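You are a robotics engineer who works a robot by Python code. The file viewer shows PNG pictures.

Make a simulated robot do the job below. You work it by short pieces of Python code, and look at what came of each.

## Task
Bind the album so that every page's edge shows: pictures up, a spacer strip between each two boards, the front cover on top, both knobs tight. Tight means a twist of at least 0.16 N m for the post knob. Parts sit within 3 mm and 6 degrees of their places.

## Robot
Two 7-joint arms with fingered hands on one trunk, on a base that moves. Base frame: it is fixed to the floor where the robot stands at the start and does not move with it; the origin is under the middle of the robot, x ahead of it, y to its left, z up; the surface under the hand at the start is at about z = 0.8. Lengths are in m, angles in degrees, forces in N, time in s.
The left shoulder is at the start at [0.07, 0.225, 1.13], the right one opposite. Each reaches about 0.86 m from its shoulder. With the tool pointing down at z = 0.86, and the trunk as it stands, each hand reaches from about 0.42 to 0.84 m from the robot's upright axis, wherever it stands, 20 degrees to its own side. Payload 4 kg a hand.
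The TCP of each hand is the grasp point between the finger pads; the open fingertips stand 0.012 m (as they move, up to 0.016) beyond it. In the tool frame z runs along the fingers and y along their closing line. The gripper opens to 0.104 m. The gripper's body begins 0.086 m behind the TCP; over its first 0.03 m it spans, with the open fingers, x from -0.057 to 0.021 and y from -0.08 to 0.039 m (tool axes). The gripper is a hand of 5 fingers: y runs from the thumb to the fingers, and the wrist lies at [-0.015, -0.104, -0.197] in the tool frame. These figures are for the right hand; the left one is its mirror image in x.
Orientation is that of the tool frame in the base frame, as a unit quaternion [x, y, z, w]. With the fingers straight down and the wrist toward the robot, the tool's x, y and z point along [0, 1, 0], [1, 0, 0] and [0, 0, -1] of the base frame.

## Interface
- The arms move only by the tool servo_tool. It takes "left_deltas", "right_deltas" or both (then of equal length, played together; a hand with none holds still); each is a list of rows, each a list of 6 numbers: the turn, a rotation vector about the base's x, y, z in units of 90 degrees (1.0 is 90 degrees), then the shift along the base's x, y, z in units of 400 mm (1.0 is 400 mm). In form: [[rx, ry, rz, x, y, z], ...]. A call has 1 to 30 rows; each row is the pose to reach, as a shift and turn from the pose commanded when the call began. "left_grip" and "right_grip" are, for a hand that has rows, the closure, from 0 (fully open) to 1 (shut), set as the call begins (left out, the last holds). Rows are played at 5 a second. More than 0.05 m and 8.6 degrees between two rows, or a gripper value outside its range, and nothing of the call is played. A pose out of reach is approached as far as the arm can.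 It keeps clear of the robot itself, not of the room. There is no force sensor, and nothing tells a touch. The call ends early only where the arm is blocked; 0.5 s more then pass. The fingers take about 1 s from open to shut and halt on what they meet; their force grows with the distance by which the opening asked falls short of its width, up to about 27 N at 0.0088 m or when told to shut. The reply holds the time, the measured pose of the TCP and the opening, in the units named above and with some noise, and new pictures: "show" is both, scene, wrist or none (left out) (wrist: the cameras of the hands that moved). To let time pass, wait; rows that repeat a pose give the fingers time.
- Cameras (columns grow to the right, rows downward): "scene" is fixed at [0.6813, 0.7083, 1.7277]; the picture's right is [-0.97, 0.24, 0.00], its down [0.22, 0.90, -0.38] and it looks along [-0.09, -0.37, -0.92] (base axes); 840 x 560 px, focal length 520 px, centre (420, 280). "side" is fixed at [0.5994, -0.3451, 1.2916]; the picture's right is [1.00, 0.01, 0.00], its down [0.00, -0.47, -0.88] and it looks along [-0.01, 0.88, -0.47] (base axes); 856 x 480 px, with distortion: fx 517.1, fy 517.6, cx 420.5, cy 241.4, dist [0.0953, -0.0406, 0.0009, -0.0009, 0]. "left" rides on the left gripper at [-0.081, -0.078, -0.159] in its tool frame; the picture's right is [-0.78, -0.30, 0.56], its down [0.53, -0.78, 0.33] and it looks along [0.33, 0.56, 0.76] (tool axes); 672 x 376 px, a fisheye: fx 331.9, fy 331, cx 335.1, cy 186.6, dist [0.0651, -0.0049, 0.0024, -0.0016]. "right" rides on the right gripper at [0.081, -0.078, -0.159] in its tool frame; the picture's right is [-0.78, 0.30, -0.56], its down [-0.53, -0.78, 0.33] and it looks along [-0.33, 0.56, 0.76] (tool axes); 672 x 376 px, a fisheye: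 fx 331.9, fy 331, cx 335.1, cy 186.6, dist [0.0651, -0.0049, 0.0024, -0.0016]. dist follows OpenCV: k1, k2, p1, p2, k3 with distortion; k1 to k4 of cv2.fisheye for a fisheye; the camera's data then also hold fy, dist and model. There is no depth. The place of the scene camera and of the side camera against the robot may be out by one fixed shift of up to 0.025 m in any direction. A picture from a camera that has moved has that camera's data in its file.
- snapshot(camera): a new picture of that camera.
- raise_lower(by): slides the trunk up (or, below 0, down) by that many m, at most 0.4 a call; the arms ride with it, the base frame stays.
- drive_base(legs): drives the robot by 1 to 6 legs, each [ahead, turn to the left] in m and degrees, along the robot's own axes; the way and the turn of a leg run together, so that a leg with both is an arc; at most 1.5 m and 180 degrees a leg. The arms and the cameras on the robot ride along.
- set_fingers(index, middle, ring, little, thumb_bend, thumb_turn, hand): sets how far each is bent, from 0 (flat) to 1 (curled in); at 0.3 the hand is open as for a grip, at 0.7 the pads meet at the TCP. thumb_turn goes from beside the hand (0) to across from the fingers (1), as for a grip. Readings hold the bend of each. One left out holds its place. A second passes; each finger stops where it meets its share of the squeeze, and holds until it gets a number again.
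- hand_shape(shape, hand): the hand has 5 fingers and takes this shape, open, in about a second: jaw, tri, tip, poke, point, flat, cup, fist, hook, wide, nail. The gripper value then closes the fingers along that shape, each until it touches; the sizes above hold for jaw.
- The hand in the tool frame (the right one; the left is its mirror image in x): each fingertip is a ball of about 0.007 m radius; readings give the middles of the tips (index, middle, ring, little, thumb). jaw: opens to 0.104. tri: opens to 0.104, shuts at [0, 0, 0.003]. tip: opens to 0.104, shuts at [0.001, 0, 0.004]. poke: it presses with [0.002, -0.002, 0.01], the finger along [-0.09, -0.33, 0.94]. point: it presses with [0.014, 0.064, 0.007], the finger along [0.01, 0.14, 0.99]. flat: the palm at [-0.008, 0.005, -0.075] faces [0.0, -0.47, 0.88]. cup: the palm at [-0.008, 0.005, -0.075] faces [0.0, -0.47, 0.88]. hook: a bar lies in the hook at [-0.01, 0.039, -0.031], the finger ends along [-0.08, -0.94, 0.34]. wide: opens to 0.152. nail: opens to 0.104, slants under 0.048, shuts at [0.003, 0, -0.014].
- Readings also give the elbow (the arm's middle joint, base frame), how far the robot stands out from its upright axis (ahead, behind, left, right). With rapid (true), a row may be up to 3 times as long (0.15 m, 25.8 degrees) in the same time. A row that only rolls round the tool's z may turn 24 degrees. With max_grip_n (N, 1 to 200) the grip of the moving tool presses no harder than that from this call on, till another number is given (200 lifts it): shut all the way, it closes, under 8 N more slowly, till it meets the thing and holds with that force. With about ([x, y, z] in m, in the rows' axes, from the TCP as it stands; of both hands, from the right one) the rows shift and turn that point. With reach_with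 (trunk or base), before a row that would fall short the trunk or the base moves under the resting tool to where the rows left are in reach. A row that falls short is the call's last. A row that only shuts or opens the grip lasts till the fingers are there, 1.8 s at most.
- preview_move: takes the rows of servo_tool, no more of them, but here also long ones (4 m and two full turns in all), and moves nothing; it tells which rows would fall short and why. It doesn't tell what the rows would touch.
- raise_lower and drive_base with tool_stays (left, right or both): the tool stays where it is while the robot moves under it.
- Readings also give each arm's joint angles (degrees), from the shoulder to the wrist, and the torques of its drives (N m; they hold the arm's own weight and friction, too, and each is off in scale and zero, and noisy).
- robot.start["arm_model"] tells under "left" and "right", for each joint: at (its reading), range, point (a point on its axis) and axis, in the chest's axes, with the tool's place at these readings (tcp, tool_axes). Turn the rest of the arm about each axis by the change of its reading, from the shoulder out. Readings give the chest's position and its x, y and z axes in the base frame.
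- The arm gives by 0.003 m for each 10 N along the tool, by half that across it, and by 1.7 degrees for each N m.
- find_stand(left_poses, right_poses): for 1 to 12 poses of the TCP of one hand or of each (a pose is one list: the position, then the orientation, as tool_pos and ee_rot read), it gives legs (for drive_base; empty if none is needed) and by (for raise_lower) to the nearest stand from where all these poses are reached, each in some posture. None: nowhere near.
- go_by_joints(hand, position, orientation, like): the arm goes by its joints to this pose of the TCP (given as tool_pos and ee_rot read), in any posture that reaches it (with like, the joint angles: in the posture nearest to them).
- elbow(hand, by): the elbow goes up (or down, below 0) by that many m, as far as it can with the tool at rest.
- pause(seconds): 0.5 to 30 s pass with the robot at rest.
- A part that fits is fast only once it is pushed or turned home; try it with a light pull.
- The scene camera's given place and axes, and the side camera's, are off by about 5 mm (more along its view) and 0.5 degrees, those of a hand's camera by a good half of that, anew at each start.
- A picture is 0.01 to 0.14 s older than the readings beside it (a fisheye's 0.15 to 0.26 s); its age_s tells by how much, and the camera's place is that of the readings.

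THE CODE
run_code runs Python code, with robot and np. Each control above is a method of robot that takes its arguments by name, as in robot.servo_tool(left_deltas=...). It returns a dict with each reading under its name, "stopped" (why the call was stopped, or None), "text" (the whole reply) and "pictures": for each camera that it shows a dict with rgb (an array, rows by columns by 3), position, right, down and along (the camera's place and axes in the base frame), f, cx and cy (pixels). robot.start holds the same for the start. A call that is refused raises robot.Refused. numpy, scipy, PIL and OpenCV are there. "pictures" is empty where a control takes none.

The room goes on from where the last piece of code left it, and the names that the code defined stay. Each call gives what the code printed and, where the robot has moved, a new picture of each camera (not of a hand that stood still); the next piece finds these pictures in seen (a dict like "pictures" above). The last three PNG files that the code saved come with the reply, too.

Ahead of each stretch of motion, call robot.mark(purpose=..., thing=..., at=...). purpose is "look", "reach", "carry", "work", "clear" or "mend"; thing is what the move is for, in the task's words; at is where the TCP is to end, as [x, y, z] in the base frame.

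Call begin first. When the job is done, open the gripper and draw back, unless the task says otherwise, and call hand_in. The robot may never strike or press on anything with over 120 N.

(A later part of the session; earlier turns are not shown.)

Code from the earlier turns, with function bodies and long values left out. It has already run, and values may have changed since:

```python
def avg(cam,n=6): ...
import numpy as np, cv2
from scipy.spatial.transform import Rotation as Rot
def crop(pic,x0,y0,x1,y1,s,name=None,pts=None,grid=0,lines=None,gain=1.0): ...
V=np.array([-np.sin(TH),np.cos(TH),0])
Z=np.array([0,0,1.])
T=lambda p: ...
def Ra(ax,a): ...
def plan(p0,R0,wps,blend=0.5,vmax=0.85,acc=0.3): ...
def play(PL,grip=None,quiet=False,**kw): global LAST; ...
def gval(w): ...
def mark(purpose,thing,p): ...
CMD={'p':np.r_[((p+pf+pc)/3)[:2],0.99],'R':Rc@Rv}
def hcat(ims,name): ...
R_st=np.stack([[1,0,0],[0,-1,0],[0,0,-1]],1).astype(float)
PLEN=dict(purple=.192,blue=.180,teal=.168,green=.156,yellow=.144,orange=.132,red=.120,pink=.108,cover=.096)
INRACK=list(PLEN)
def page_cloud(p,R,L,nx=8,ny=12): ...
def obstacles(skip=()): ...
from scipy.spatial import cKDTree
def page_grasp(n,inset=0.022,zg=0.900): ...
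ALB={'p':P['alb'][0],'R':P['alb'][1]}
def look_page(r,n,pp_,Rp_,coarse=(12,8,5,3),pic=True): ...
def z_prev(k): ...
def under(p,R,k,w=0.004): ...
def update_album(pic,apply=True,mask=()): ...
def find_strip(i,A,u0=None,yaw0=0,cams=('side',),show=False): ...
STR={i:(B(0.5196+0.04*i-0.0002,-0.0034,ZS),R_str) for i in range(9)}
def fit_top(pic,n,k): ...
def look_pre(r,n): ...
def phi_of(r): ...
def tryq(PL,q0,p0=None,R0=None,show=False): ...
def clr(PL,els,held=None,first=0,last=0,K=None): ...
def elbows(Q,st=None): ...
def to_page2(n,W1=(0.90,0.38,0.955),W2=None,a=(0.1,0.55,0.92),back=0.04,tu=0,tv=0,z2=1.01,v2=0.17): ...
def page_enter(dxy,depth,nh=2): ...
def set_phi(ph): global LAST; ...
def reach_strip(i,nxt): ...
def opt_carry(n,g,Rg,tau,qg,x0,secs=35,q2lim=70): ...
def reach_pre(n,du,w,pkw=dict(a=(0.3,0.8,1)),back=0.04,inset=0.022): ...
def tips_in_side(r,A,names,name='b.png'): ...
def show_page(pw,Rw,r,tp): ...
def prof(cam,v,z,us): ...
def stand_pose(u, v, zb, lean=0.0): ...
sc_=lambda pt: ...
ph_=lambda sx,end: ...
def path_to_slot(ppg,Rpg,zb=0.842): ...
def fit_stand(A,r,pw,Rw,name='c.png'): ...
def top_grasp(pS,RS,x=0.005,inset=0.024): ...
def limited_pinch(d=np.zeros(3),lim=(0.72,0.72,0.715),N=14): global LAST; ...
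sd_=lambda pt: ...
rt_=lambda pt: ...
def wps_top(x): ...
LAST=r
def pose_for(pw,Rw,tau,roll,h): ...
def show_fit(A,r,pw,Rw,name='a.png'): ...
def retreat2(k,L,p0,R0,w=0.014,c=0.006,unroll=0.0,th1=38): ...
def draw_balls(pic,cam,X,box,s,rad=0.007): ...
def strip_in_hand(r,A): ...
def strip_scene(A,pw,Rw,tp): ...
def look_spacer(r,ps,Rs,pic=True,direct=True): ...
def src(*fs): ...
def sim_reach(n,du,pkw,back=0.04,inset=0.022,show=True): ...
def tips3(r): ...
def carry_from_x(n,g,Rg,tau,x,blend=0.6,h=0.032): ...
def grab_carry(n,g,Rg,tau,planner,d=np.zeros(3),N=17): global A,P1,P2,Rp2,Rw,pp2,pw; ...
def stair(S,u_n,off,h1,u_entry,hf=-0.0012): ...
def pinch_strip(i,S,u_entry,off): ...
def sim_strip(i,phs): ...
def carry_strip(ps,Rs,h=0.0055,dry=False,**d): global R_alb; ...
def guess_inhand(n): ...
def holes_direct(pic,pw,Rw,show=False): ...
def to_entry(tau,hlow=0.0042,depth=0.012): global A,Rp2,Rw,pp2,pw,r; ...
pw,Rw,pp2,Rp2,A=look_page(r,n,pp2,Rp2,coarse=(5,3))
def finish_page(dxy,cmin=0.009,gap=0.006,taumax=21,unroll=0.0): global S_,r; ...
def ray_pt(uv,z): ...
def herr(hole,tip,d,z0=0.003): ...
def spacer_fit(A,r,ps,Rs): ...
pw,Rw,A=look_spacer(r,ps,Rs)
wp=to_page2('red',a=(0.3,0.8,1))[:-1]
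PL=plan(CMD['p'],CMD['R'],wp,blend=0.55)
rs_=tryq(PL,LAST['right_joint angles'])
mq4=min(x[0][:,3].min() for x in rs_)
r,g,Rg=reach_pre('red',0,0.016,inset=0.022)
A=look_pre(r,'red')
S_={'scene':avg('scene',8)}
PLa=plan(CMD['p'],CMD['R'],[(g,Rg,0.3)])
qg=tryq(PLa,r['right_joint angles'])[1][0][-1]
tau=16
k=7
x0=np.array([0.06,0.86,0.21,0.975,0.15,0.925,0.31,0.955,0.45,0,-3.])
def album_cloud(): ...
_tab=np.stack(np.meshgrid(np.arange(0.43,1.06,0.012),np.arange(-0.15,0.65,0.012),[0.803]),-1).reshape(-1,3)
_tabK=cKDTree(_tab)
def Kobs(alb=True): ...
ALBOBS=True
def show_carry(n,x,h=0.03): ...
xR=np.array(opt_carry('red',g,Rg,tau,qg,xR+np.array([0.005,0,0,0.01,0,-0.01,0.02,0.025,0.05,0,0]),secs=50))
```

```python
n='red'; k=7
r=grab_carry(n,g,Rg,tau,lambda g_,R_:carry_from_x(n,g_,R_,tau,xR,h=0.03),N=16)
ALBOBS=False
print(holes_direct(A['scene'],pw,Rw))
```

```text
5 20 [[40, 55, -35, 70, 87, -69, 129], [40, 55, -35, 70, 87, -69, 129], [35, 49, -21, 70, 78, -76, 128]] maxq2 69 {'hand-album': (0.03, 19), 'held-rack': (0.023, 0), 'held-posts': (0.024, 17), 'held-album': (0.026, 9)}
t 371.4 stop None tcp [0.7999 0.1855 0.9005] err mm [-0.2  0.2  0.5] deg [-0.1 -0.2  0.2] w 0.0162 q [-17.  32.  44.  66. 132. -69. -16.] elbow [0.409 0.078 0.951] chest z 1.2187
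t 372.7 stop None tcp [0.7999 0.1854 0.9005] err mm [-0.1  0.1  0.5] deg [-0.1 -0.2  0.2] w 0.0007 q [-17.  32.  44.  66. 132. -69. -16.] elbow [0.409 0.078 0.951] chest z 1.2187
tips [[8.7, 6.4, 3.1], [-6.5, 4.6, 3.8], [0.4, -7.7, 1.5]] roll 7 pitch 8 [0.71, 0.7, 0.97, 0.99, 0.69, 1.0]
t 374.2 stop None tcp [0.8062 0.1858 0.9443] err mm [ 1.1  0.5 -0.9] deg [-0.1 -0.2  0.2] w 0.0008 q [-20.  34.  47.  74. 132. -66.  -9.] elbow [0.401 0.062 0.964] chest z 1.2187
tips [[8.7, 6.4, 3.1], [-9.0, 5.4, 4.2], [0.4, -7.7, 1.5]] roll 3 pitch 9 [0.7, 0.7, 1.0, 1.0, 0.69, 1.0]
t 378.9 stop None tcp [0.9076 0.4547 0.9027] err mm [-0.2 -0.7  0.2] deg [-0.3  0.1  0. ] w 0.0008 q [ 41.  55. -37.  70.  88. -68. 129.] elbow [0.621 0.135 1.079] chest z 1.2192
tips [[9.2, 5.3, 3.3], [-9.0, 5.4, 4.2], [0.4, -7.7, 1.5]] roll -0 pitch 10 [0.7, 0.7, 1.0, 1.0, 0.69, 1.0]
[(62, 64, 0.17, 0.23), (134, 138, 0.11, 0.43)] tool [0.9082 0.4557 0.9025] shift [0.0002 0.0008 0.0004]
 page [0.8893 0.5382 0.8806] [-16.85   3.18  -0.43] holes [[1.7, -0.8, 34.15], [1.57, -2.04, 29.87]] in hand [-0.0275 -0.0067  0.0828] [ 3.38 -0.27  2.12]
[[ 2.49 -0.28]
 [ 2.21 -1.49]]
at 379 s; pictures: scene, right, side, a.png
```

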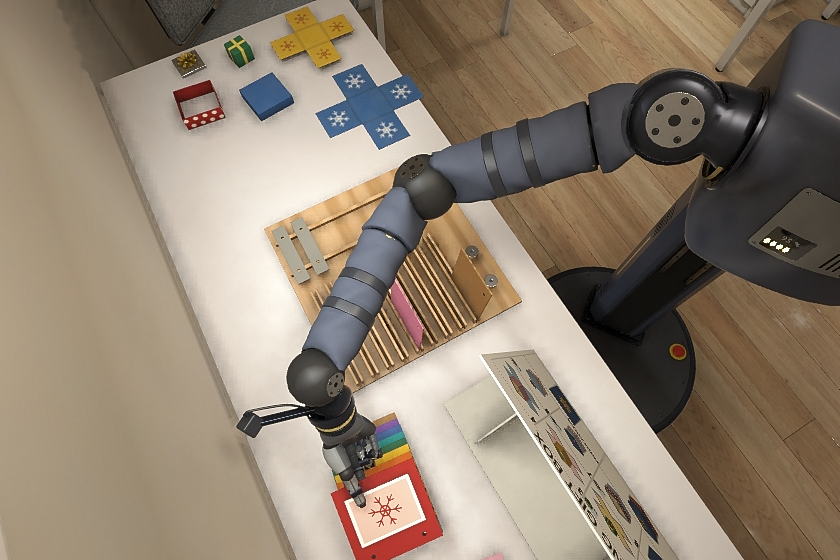

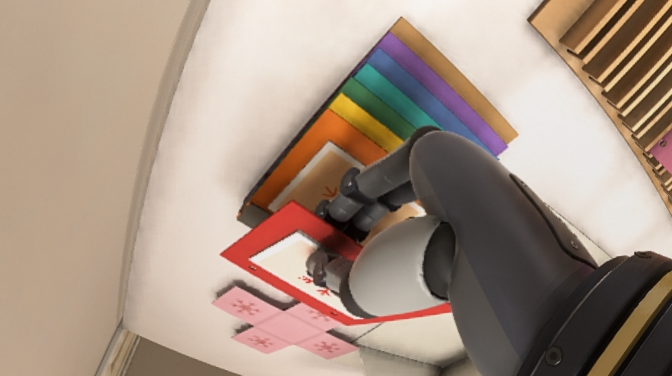

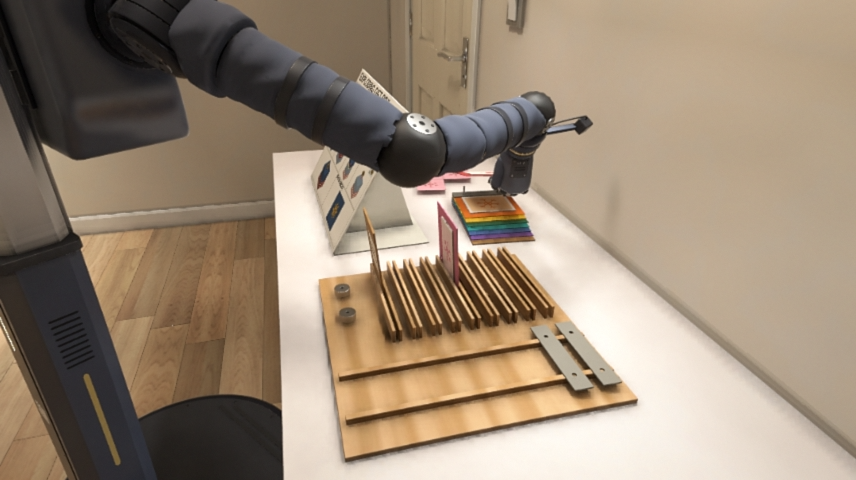

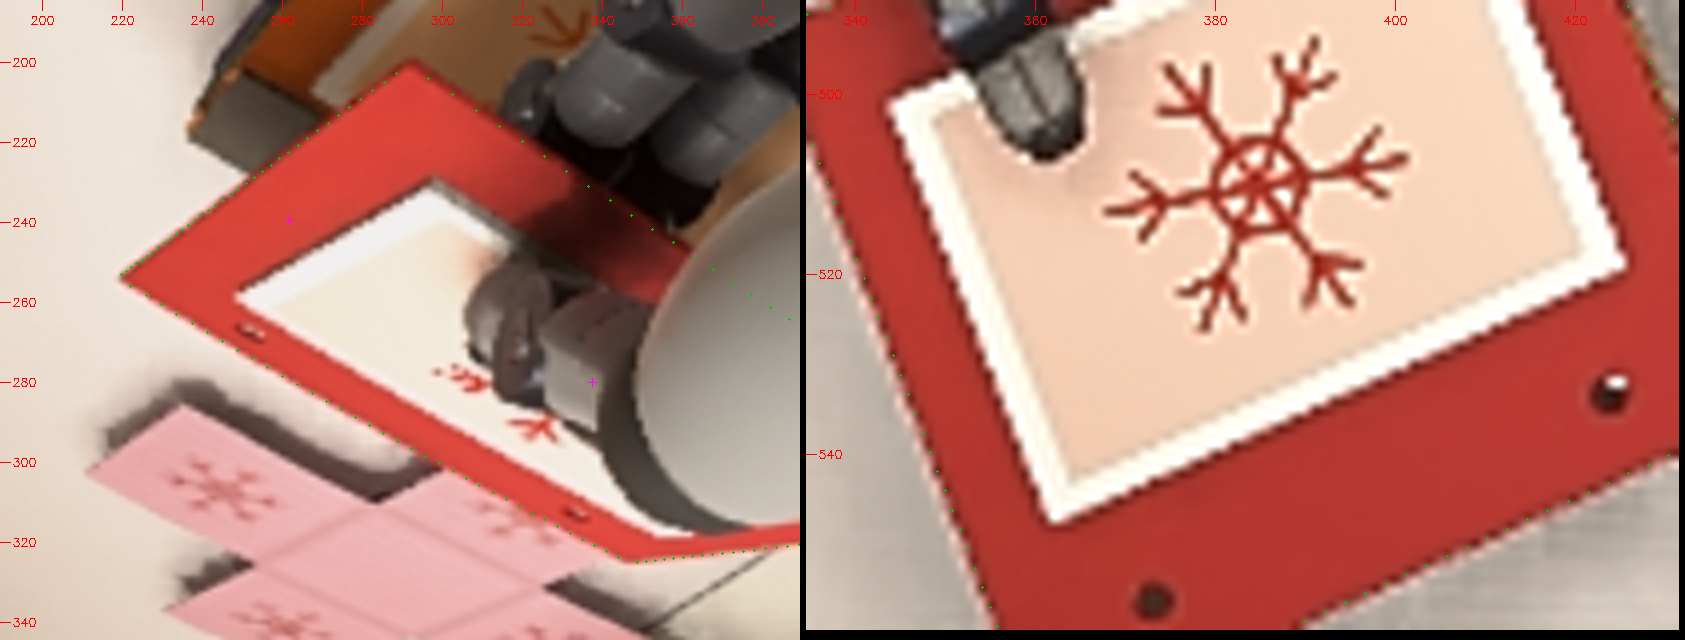

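```python
pw=pw+ALB['R']@np.array([0.0005,0.0003,0])
to_entry(16)
```

```text
under at entry [0.0297 0.0184 0.0146 0.0468] deeper [0.0177 0.0064 0.0026 0.0348]
[ 37.  53. -37.  68.  88. -62. 124.] {}
Traceback (most recent call last):
  File "code225", line 3, in <module>
    to_entry(16)
    ~~~~~~~~^^^^
  File "code210", line 19, in to_entry
    assert under(p1-depth*Z,R1,k).min()>0.005
           ^^^^^^^^^^^^^^^^^^^^^^^^^^^^^^^^^^
AssertionError
at 379 s; pictures: none, as the robot has not moved
```

```python
to_entry(17.5,depth=0.011)
```

```text
under at entry [0.0318 0.0207 0.0178 0.051 ] deeper [0.0208 0.0097 0.0068 0.04  ]
[ 38.  53. -38.  68.  86. -63. 125.] {}
t 380.2 stop None tcp [0.9057 0.4579 0.8772] err mm [-0.2  0.4  0.2] deg [-0.1  0.1 -0.2] w 0.001 q [ 38.  54. -37.  70.  86. -64. 127.] elbow [0.617 0.133 1.072] chest z 1.2192
tips [[8.2, 5.7, 3.1], [-9.0, 5.4, 4.2], [0.4, -7.7, 1.5]] roll 1 pitch 9 [0.7, 0.7, 1.0, 1.0, 0.69, 1.0]
[(51, 62, 0.19, -0.39), (135, 139, 0.11, -0.02)] tool [0.9067 0.4557 0.8784] shift [ 0.0008 -0.0021  0.0013]
 page [0.8877 0.5406 0.8526] [-15.91   0.04  -0.16] holes [[-0.21, 0.92, 4.01], [-0.21, 0.69, 3.98]] in hand [-0.0281 -0.0058  0.0862] [ 4.68 -0.25  2.12]
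[[ 0.11  0.8 ]
 [-0.43  0.69]]
at 380 s; pictures: scene, right, side, a.png
```

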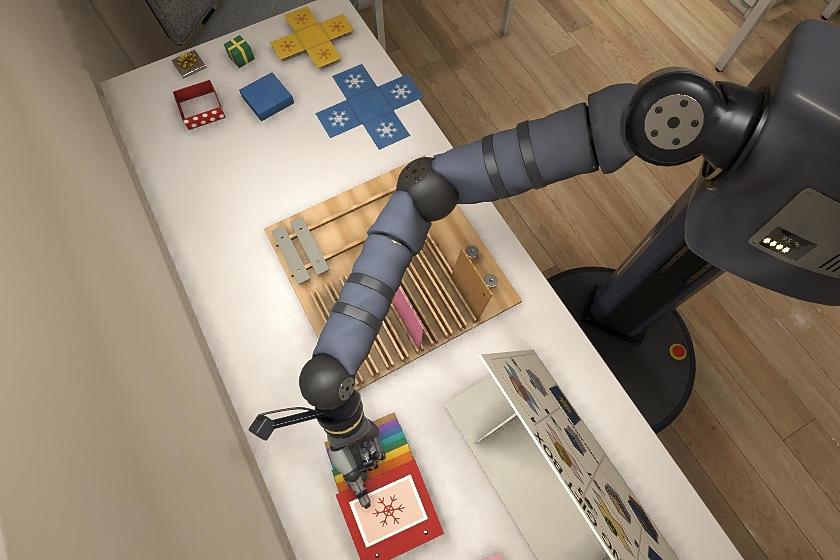

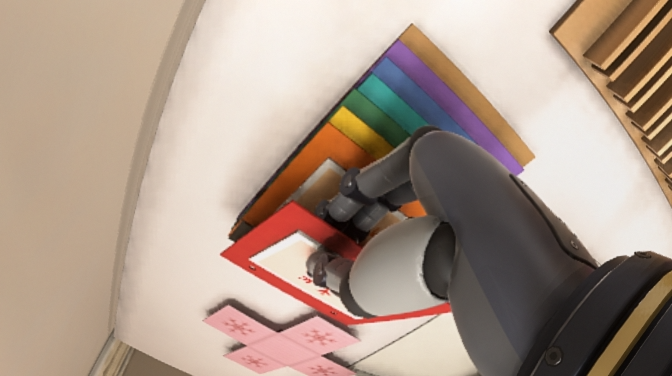

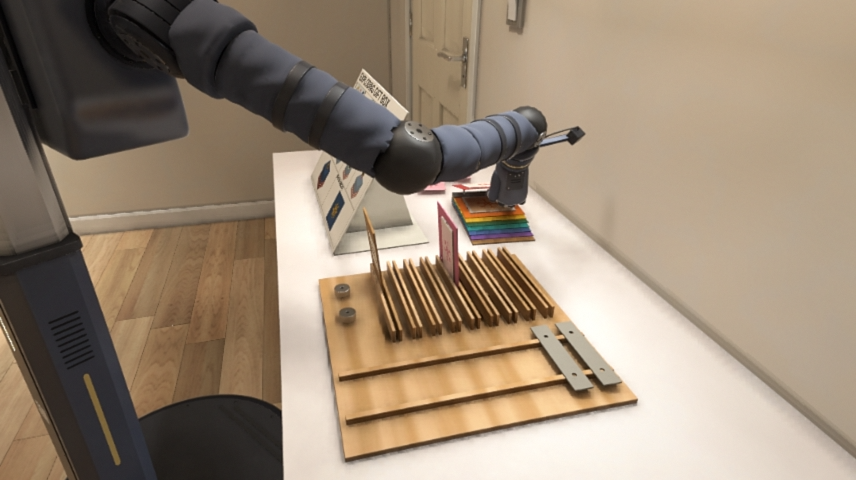

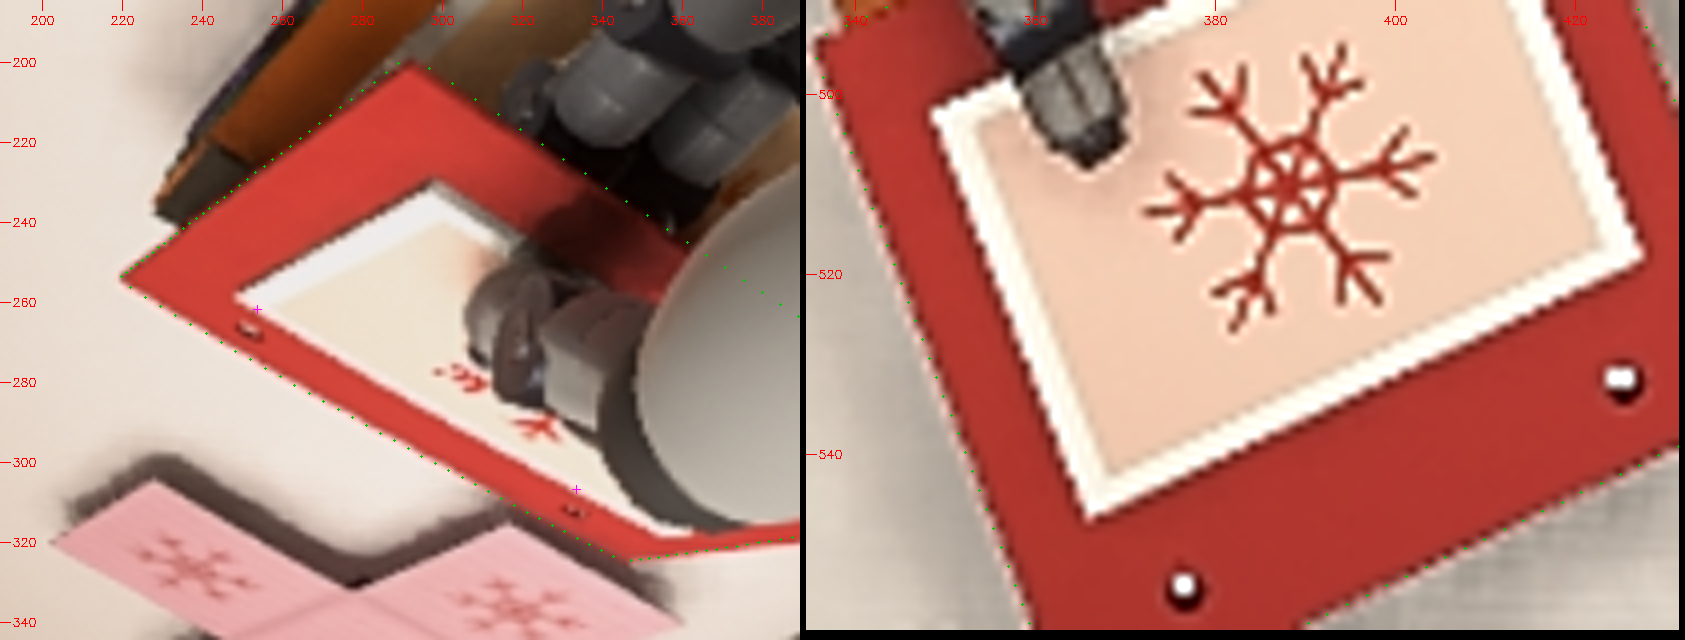

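```python
r=page_enter((0.1,-0.7),0.011); tips3(r)
pw,Rw,pp2,Rp2,A=look_page(r,n,pp2,Rp2,coarse=(5,3)); print(holes_direct(A['scene'],pw,Rw))
```

```text
t 382.1 stop None tcp [0.9057 0.4568 0.8653] err mm [-0.2  0.  -0.7] deg [-0.1  0.1 -0.1] w 0.001 q [ 38.  54. -37.  68.  86. -63. 126.] elbow [0.615 0.138 1.066] chest z 1.2192
tips [[8.2, 5.7, 3.1], [-9.0, 5.4, 4.2], [0.4, -7.7, 1.5]] roll 1 pitch 9 [0.7, 0.7, 1.0, 1.0, 0.69, 1.0]
[(59, 67, 0.15, -0.18), (136, 142, 0.14, 0.15)] tool [0.9073 0.4542 0.8645] shift [ 0.0016 -0.0028 -0.0009]
 page [0.888  0.5397 0.8379] [-16.02  -0.19  -0.08] holes [[0.17, -0.05, -10.75], [0.17, -0.12, -10.48]] in hand [-0.0285 -0.0054  0.0869] [ 4.62 -0.27  1.87]
[[0.14 0.65]
 [0.63 0.8 ]]
at 382 s; pictures: scene, right, side, a.png
```

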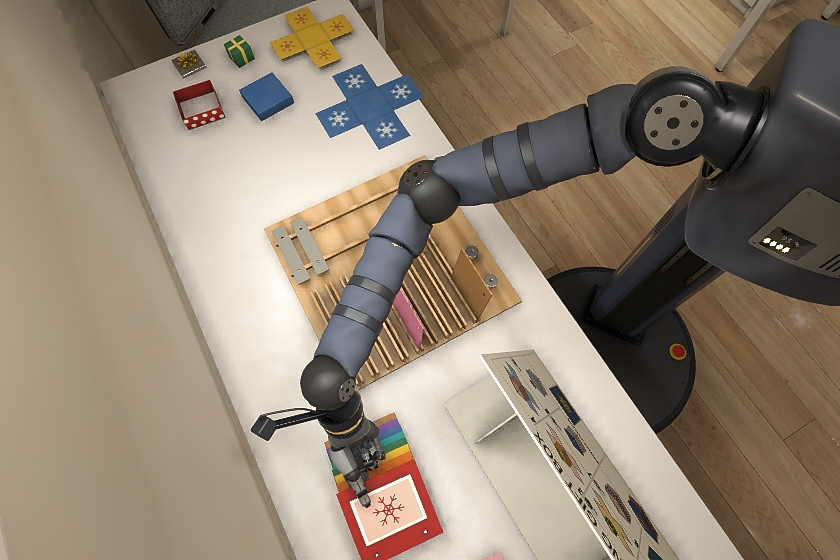

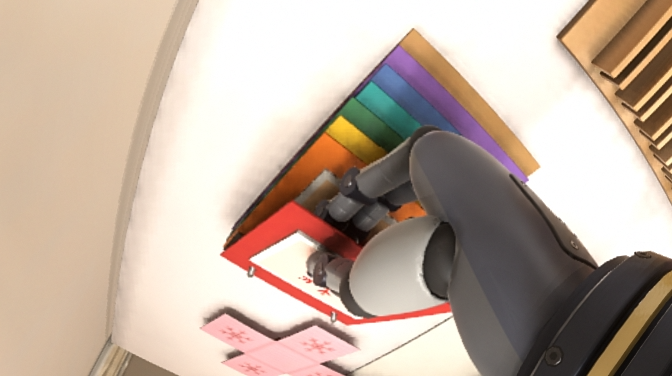

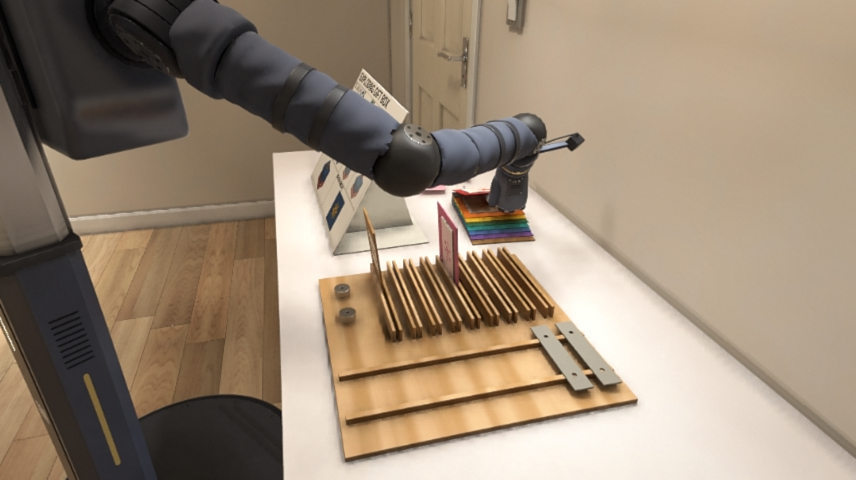

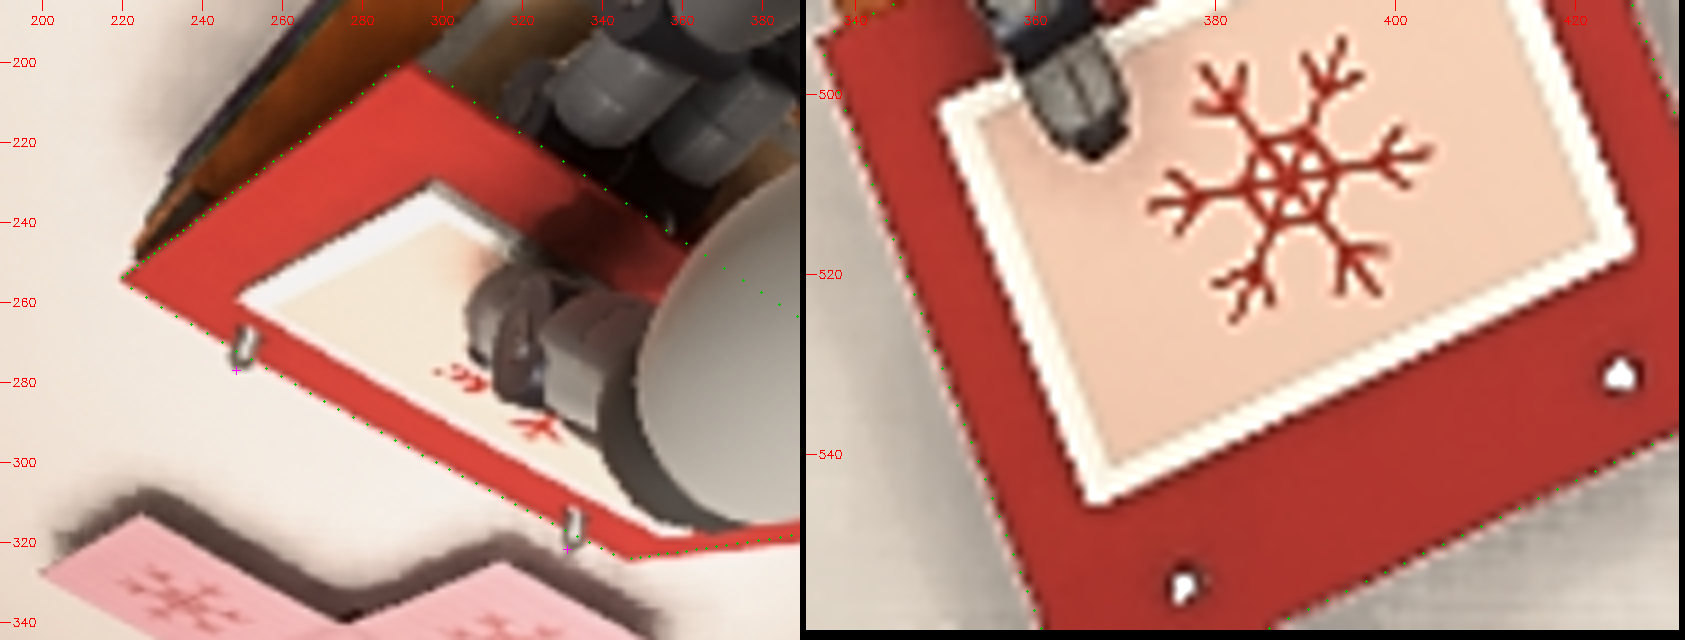

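```python
def release_page(unroll=0.0,dz=0.0012,dt=1.5,c=0.007,w=0.015):
    global r,S_
    nm=n+' page' if n!='cover' else 'front cover'
    p0=CMD['p']+dz*Z; R0=Ra(ALB['R'][:,0],-dt)@CMD['R']; print('under when open',under(p0,R0,k,w))
    wr=retreat2(k,PLEN[n],p0,R0,unroll=unroll,c=c); P2=[(p0,R0)]*2+plan(p0,R0,wr,blend=0.08)
    rs_=tryq(P2,r['right_joint angles']); o=rs_[1][0]; c_=clr(P2,elbows(o),None,0,0,Kobs())
    print(len(P2),np.round(o[-1]),'minq6',round(o[:,5].min()),'maxq2',round(o[:,1].max()),{k_:v for k_,v in c_.items() if v[0]<0.05}, [np.round(T(w_[0]),3).tolist() for w_ in wr])
    assert min(v[0] for v in c_.values())>0.012
    mark('clear',nm,wr[-1][0]); r=play(P2,grip=gval(w))
    S_={'scene':avg('scene',8),'side':avg('side',6)}
    hcat([crop(S_['scene'],300,400,460,560,5),crop(S_['side'],440,170,550,250,8)],'a.png'); print(phi_of(r))
release_page()
for i in range(7,9): STR[i]=find_strip(i,{'side':S_['side']})
sim_strip(7,(45,40))
```

```text
under when open [0.0169 0.0064 0.005  0.0433]
10 [ 53.  55. -47.  73.  71. -87. 139.] minq6 -87 maxq2 55 {} [[0.906, 0.454, 0.867], [0.905, 0.449, 0.866], [0.905, 0.444, 0.862], [0.904, 0.438, 0.861], [0.903, 0.431, 0.856], [0.902, 0.423, 0.856], [0.902, 0.415, 0.906]]
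t 384.7 stop None tcp [0.9028 0.4135 0.9069] err mm [ 1.2 -1.4  0.7] deg [-0.1 -0.   0.1] w 0.0164 q [ 53.  56. -48.  73.  71. -87. 139.] elbow [0.641 0.146 1.112] chest z 1.2199
71.0
strip 7 [ 0.7995 -0.0035  0.8202] -0.33 [(118, 122, 0.12, 0.21)]
strip 8 [ 0.8396 -0.0034  0.8202] -0.19 [(121, 128, 0.14, 0.32)]
45 [  41.   43.  -18.   74.   50. -100.  132.] [-46.  47.  50.  91.  58. -48.   5.] maxq2 [78, 78, 77] minq6 -100 {}
40 [  40.   40.  -14.   74.   46. -103.  130.] [-43.  45.  50.  91.  57. -51.   3.] maxq2 [72, 72, 71] minq6 -103 {}
at 385 s; pictures: scene, right, side, a.png
```

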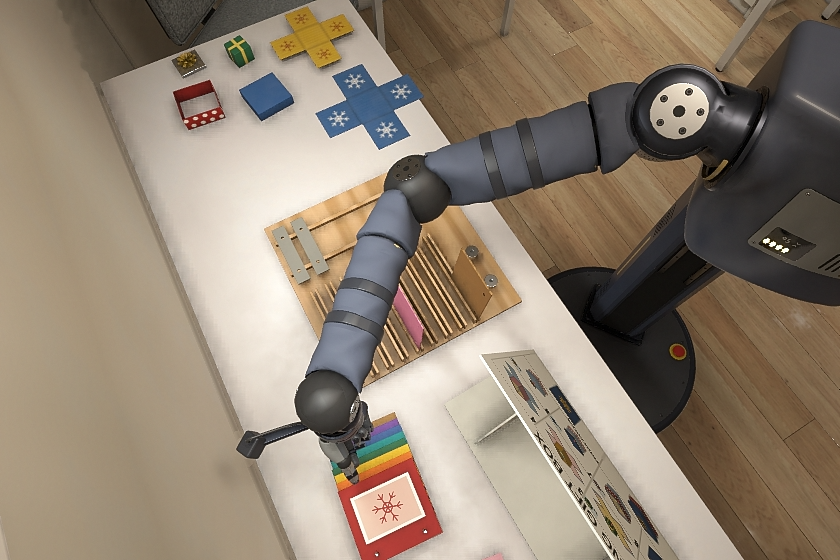

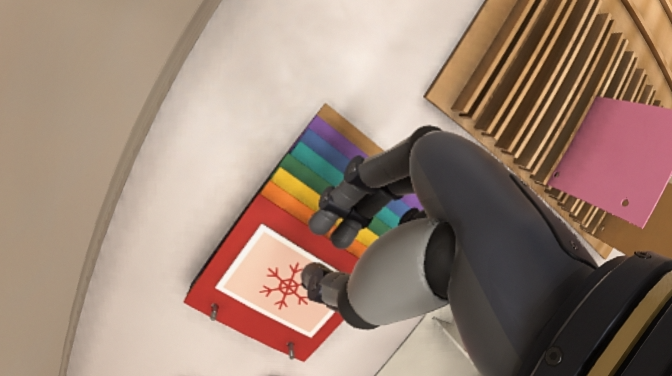

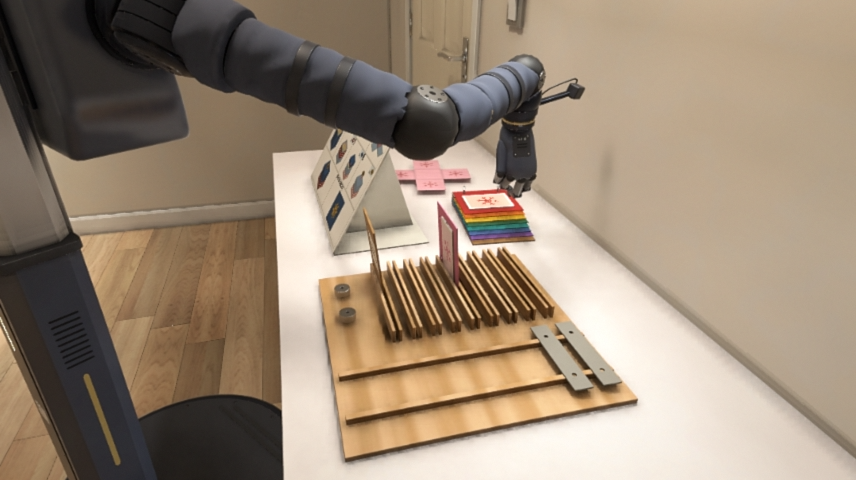

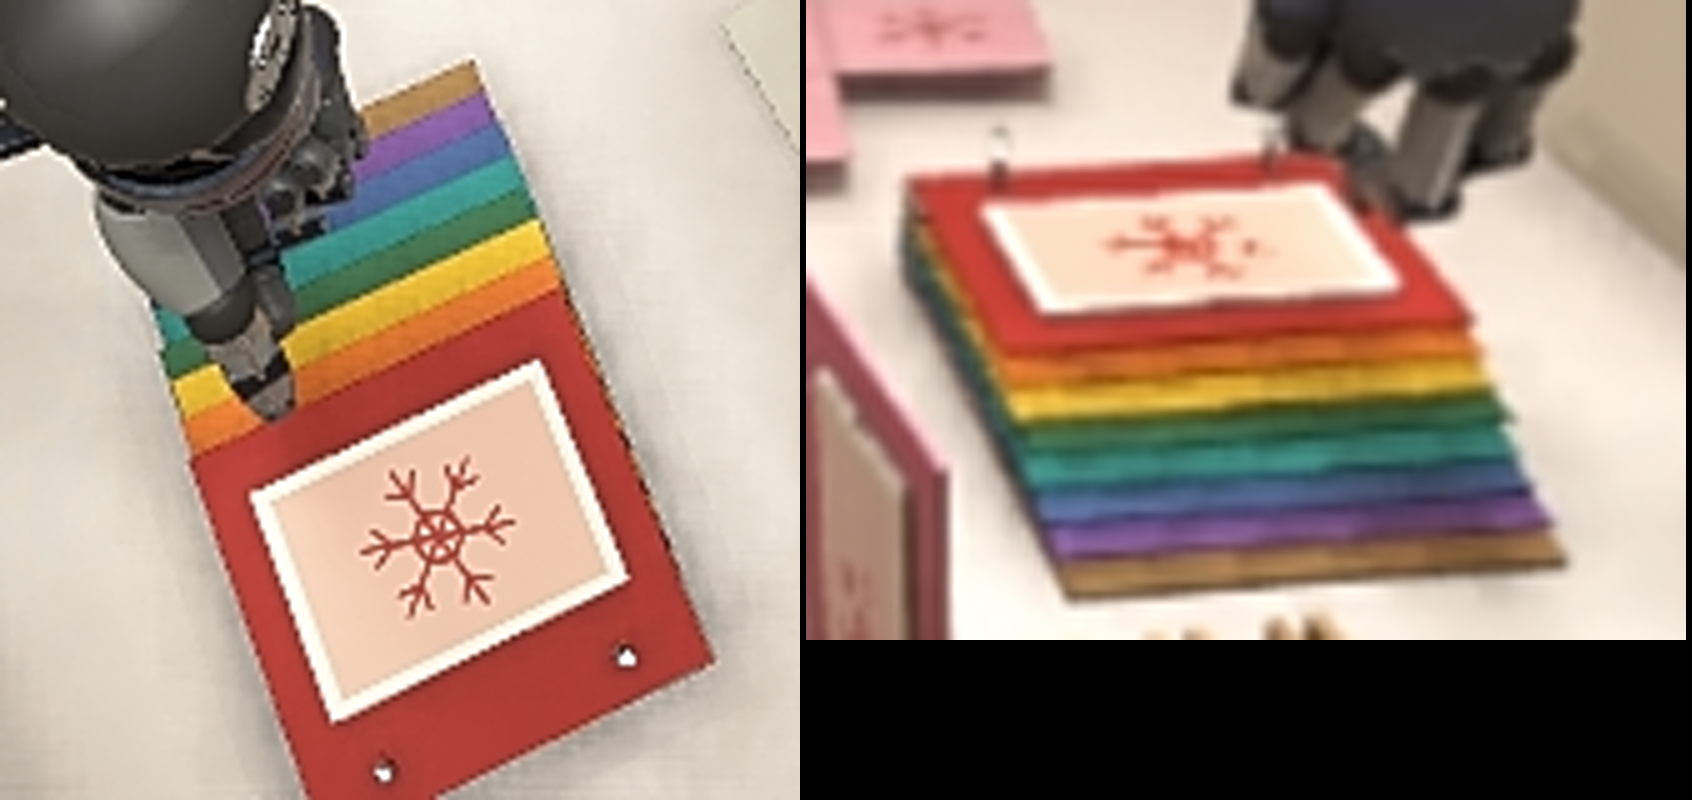

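```python
mark('reach','spacer strip',STR[7][0])
set_phi(39)
r,S,u_entry,off=reach_strip(7,[8])
S_={'scene':avg('scene',8),'side':avg('side',6)}
update_album(S_['scene']); ALB['p']+=0.00015*V
TOP=fit_top(S_['scene'],'red',7)
```

```text
1 rows, joint margin 12 {}
t 386.1 stop None tcp [0.9017 0.4137 0.9061] err mm [ 0.1 -1.2 -0.1] deg [0.  0.1 0.3] w 0.0164 q [  40.   41.  -14.   73.   47. -102.  130.] elbow [0.617 0.2   1.038] chest z 1.22
by -0.078 phi 39.0
[[-43, 46, 50, 89, 58, -50, 2], [-43, 46, 50, 89, 58, -51, 2], [-38, 43, 52, 89, 56, -54, -1]] maxq2 72 {} end [[0.846, 0.0, 0.883], [0.819, -0.004, 0.864], [0.805, -0.004, 0.848], [0.799, -0.004, 0.838], [0.796, -0.003, 0.832]]
t 390.9 stop None tcp [ 0.7954 -0.0025  0.8322] err mm [-0.4  1.   0.2] deg [ 0.  -0.2  0.1] w 0.0322 q [-43.  45.  50.  90.  58. -51.   2.] elbow [ 0.381 -0.015  1.048] chest z 1.2199
[(55, 56, 0.12, 0.14), (37, 51, 0.17, 0.16)] tool [ 0.7957 -0.0015  0.8322] reading [ 0.7959 -0.0026  0.8319] off [-0.2  2.   0.2] [ 0.05 -0.11  0.11]
blobs [0.8879 0.5395 0.8476] -5.93 gap 0.0803 | with edge [0.8879 0.5393 0.8028] -5.94 [(46, 46, 0.09, 0.29)]
top page [ 0.3808 -0.8674  0.    ] [0.   0.   0.59] [(208, 217, 0.15, 0.11)]
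at 391 s; pictures: scene, right, side, a.png
```

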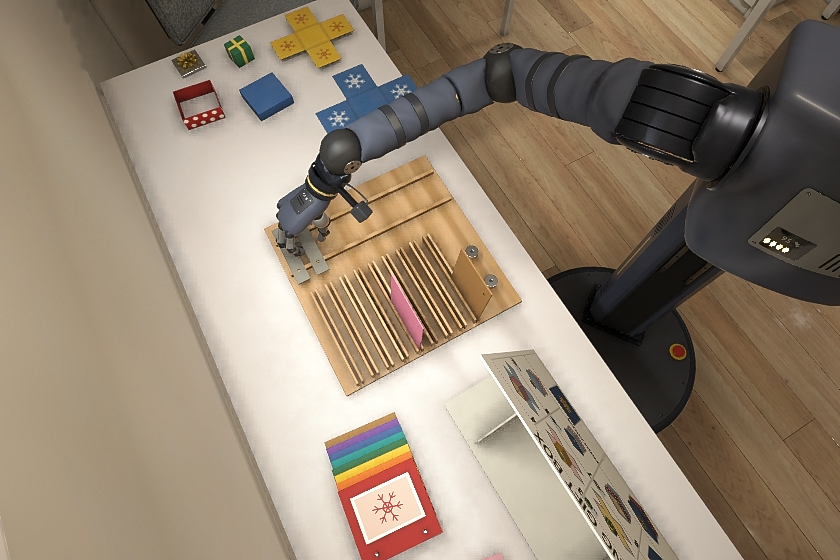

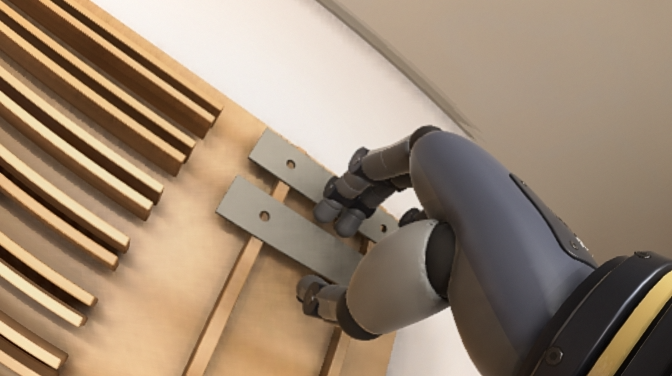

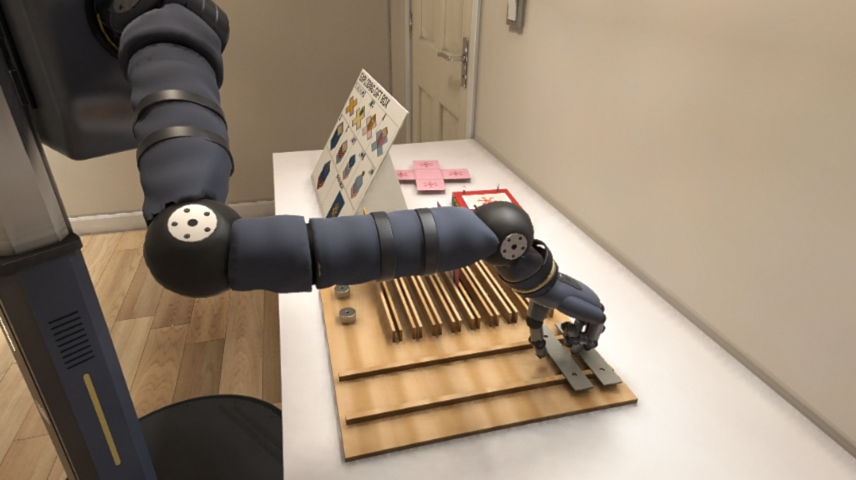

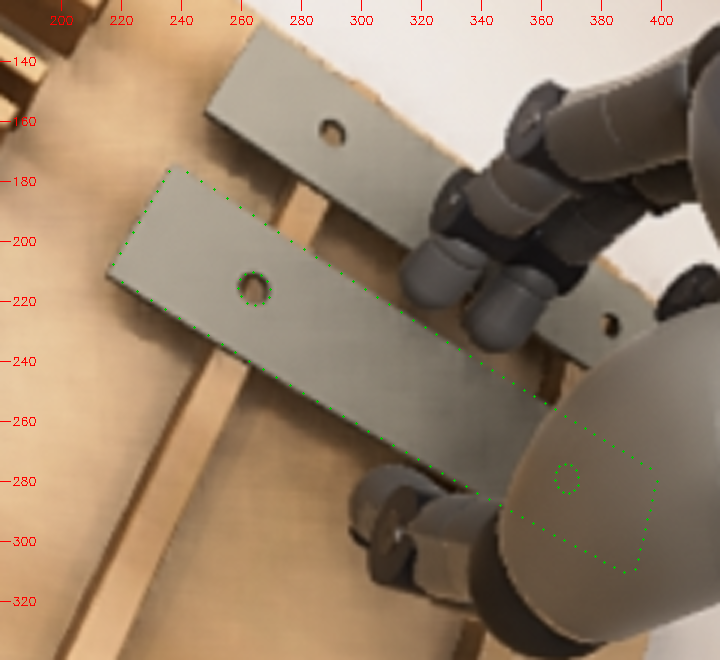

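```python
import shutil
r,ps,Rs=pinch_strip(7,S,u_entry,off-0.0005*Z)
rv=np.degrees(Rot.from_matrix(Rs@R_st.T).as_rotvec()); t=np.array(r['right_fingertips']); gap=t[:2,1].mean()-t[4,1]; print('gap',gap)
if gap>0.0355 and np.abs(rv[:2]).max()<2 and abs(rv[2])<4.5 and ps[2]<0.0042:
    shutil.copy('a.png','b.png')
    r=carry_strip(ps,Rs,W1=(0.83,-0.005,0.885)); print(r['right_fingertips'])
    pw,Rw,A=look_spacer(r,ps,Rs)
```

```text
t 392.5 stop None tcp [ 0.7911 -0.0052  0.8222] err mm [ 0.5  0.2 -1.1] deg [ 0.  -0.2  0.1] w 0.0323 q [-43.  44.  50.  90.  58. -50.   1.] elbow [ 0.378 -0.012  1.044] chest z 1.2199
t 393.8 stop None tcp [ 0.7911 -0.0052  0.8224] err mm [ 0.5  0.2 -0.9] deg [ 0.  -0.2  0.1] w 0.0242 q [-43.  44.  50.  90.  58. -50.   1.] elbow [ 0.378 -0.012  1.044] chest z 1.2199
[[0.0077, 0.0187, 0.0034], [-0.0081, 0.0188, 0.0042], [-0.025, -0.007, -0.0583], [-0.0342, -0.0078, -0.0646], [0.001, -0.0191, 0.0026]]
[ 0.7906 -0.0055  0.8235]
in hand [0.0015 0.0009 0.0038] [ 0.79 -0.01  4.77] [(59, 60, 0.08, 0.06)]
gap 0.03785
at 394 s; pictures: scene, right, side, a.png
```

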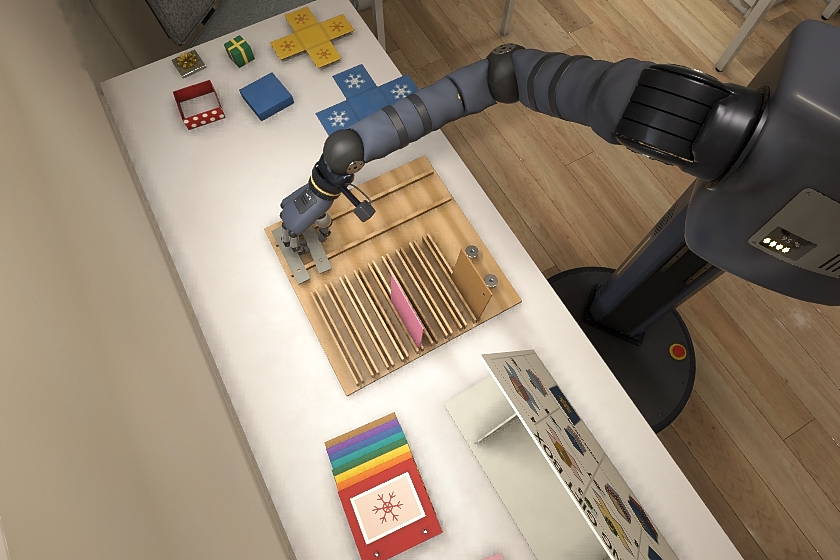

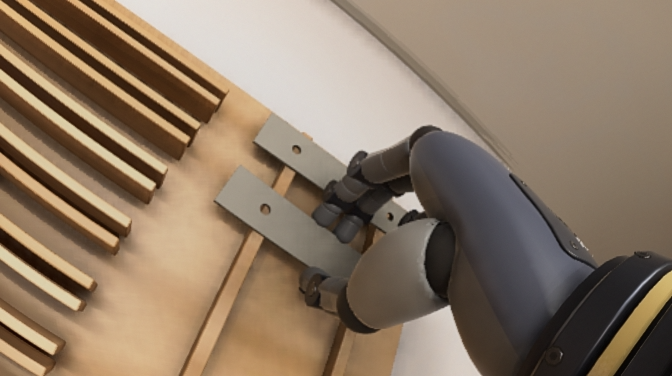

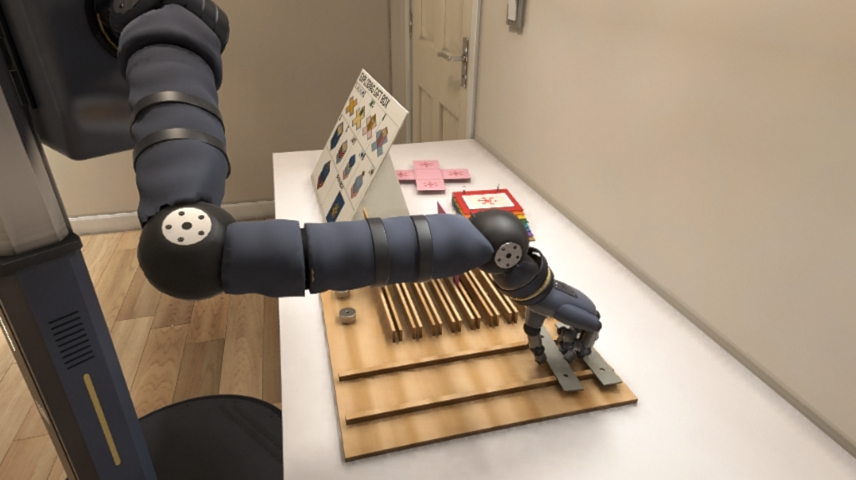

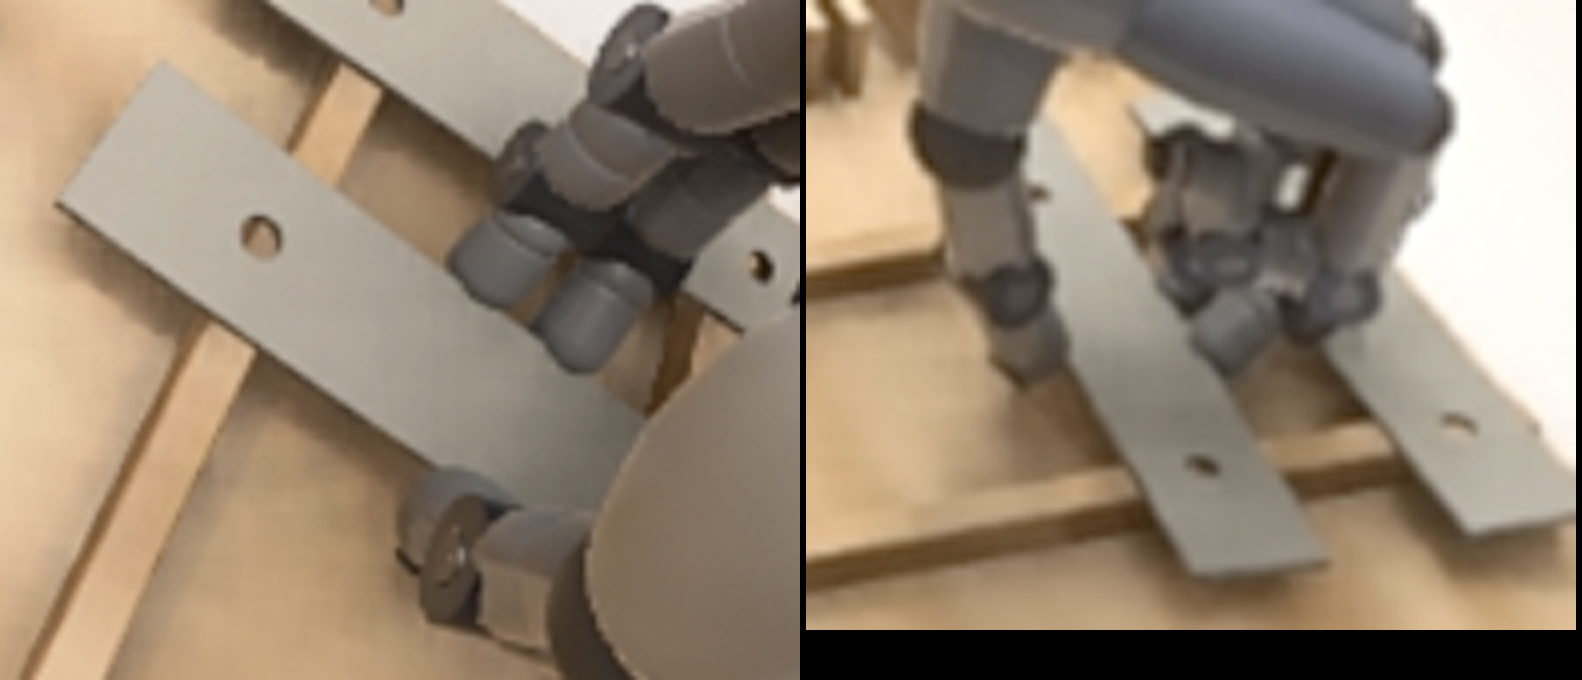

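```python
PL=carry_strip(ps,Rs,W1=(0.83,-0.005,0.885),dry=True); o=tryq(PL,LAST['right_joint angles'])[1][0]; print('min q4',o[:,3].min())
assert o[:,3].min()>35
r=carry_strip(ps,Rs,W1=(0.83,-0.005,0.885)); print(r['right_fingertips'])
pw,Rw,A=look_spacer(r,ps,Rs)
```

```text
23 [[50, 32, -30, 51, 75, -71, -58], [50, 32, -30, 51, 74, -71, -58], [50, 31, -26, 51, 71, -73, -59]] maxq2 71 {'hand-strips': (0.049, 3)} [[0.892, 0.508, 0.885], [0.89, 0.527, 0.875], [0.889, 0.536, 0.863], [0.889, 0.539, 0.857]]
min q4 51.291375846324826
23 [[50, 32, -30, 51, 75, -71, -58], [50, 32, -30, 51, 74, -71, -58], [50, 31, -26, 51, 71, -73, -59]] maxq2 71 {'hand-strips': (0.049, 3)} [[0.892, 0.508, 0.885], [0.89, 0.527, 0.875], [0.889, 0.536, 0.863], [0.889, 0.539, 0.857]]
t 399.7 stop None tcp [0.8887 0.54   0.8577] err mm [-0.1  0.8  0.9] deg [0.2 0.1 0.1] w 0.0 q [ 50.  31. -28.  50.  73. -72. -59.] elbow [0.638 0.27  1.049] chest z 1.2207
[[0.0089, 0.0047, 0.0035], [-0.0086, 0.0029, 0.0047], [-0.026, -0.0075, -0.0601], [-0.0358, -0.0084, -0.0666], [-0.0004, -0.0045, 0.0026]]
[(10, 15, 0.29, -0.11), (23, 23, 0.15, 0.95), (28, 39, 0.32, 0.21)] tool-cmd [ 2.6 -4.8  0.3] reading-cmd [0.  0.7 0.5] [0.21 0.11 0.05]
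 strip [-1.11 -3.23  0.23] holes [[2.5, -3.08, 5.1], [2.36, -2.73, 9.73]] in hand [0.0014 0.0018 0.0012] [ 1.9  -3.42  4.56]
  scene only -0.74 [[2.5, -2.81, 5.09], [2.36, -3.82, 9.75]] [(14, 14, 0.04, 0.69)]
  scene only -0.27 [[1.1, -2.12, 5.0], [0.97, -2.46, 9.65]] [(25, 29, 0.07, 0.24)]
at 400 s; pictures: scene, right, side, a.png
```

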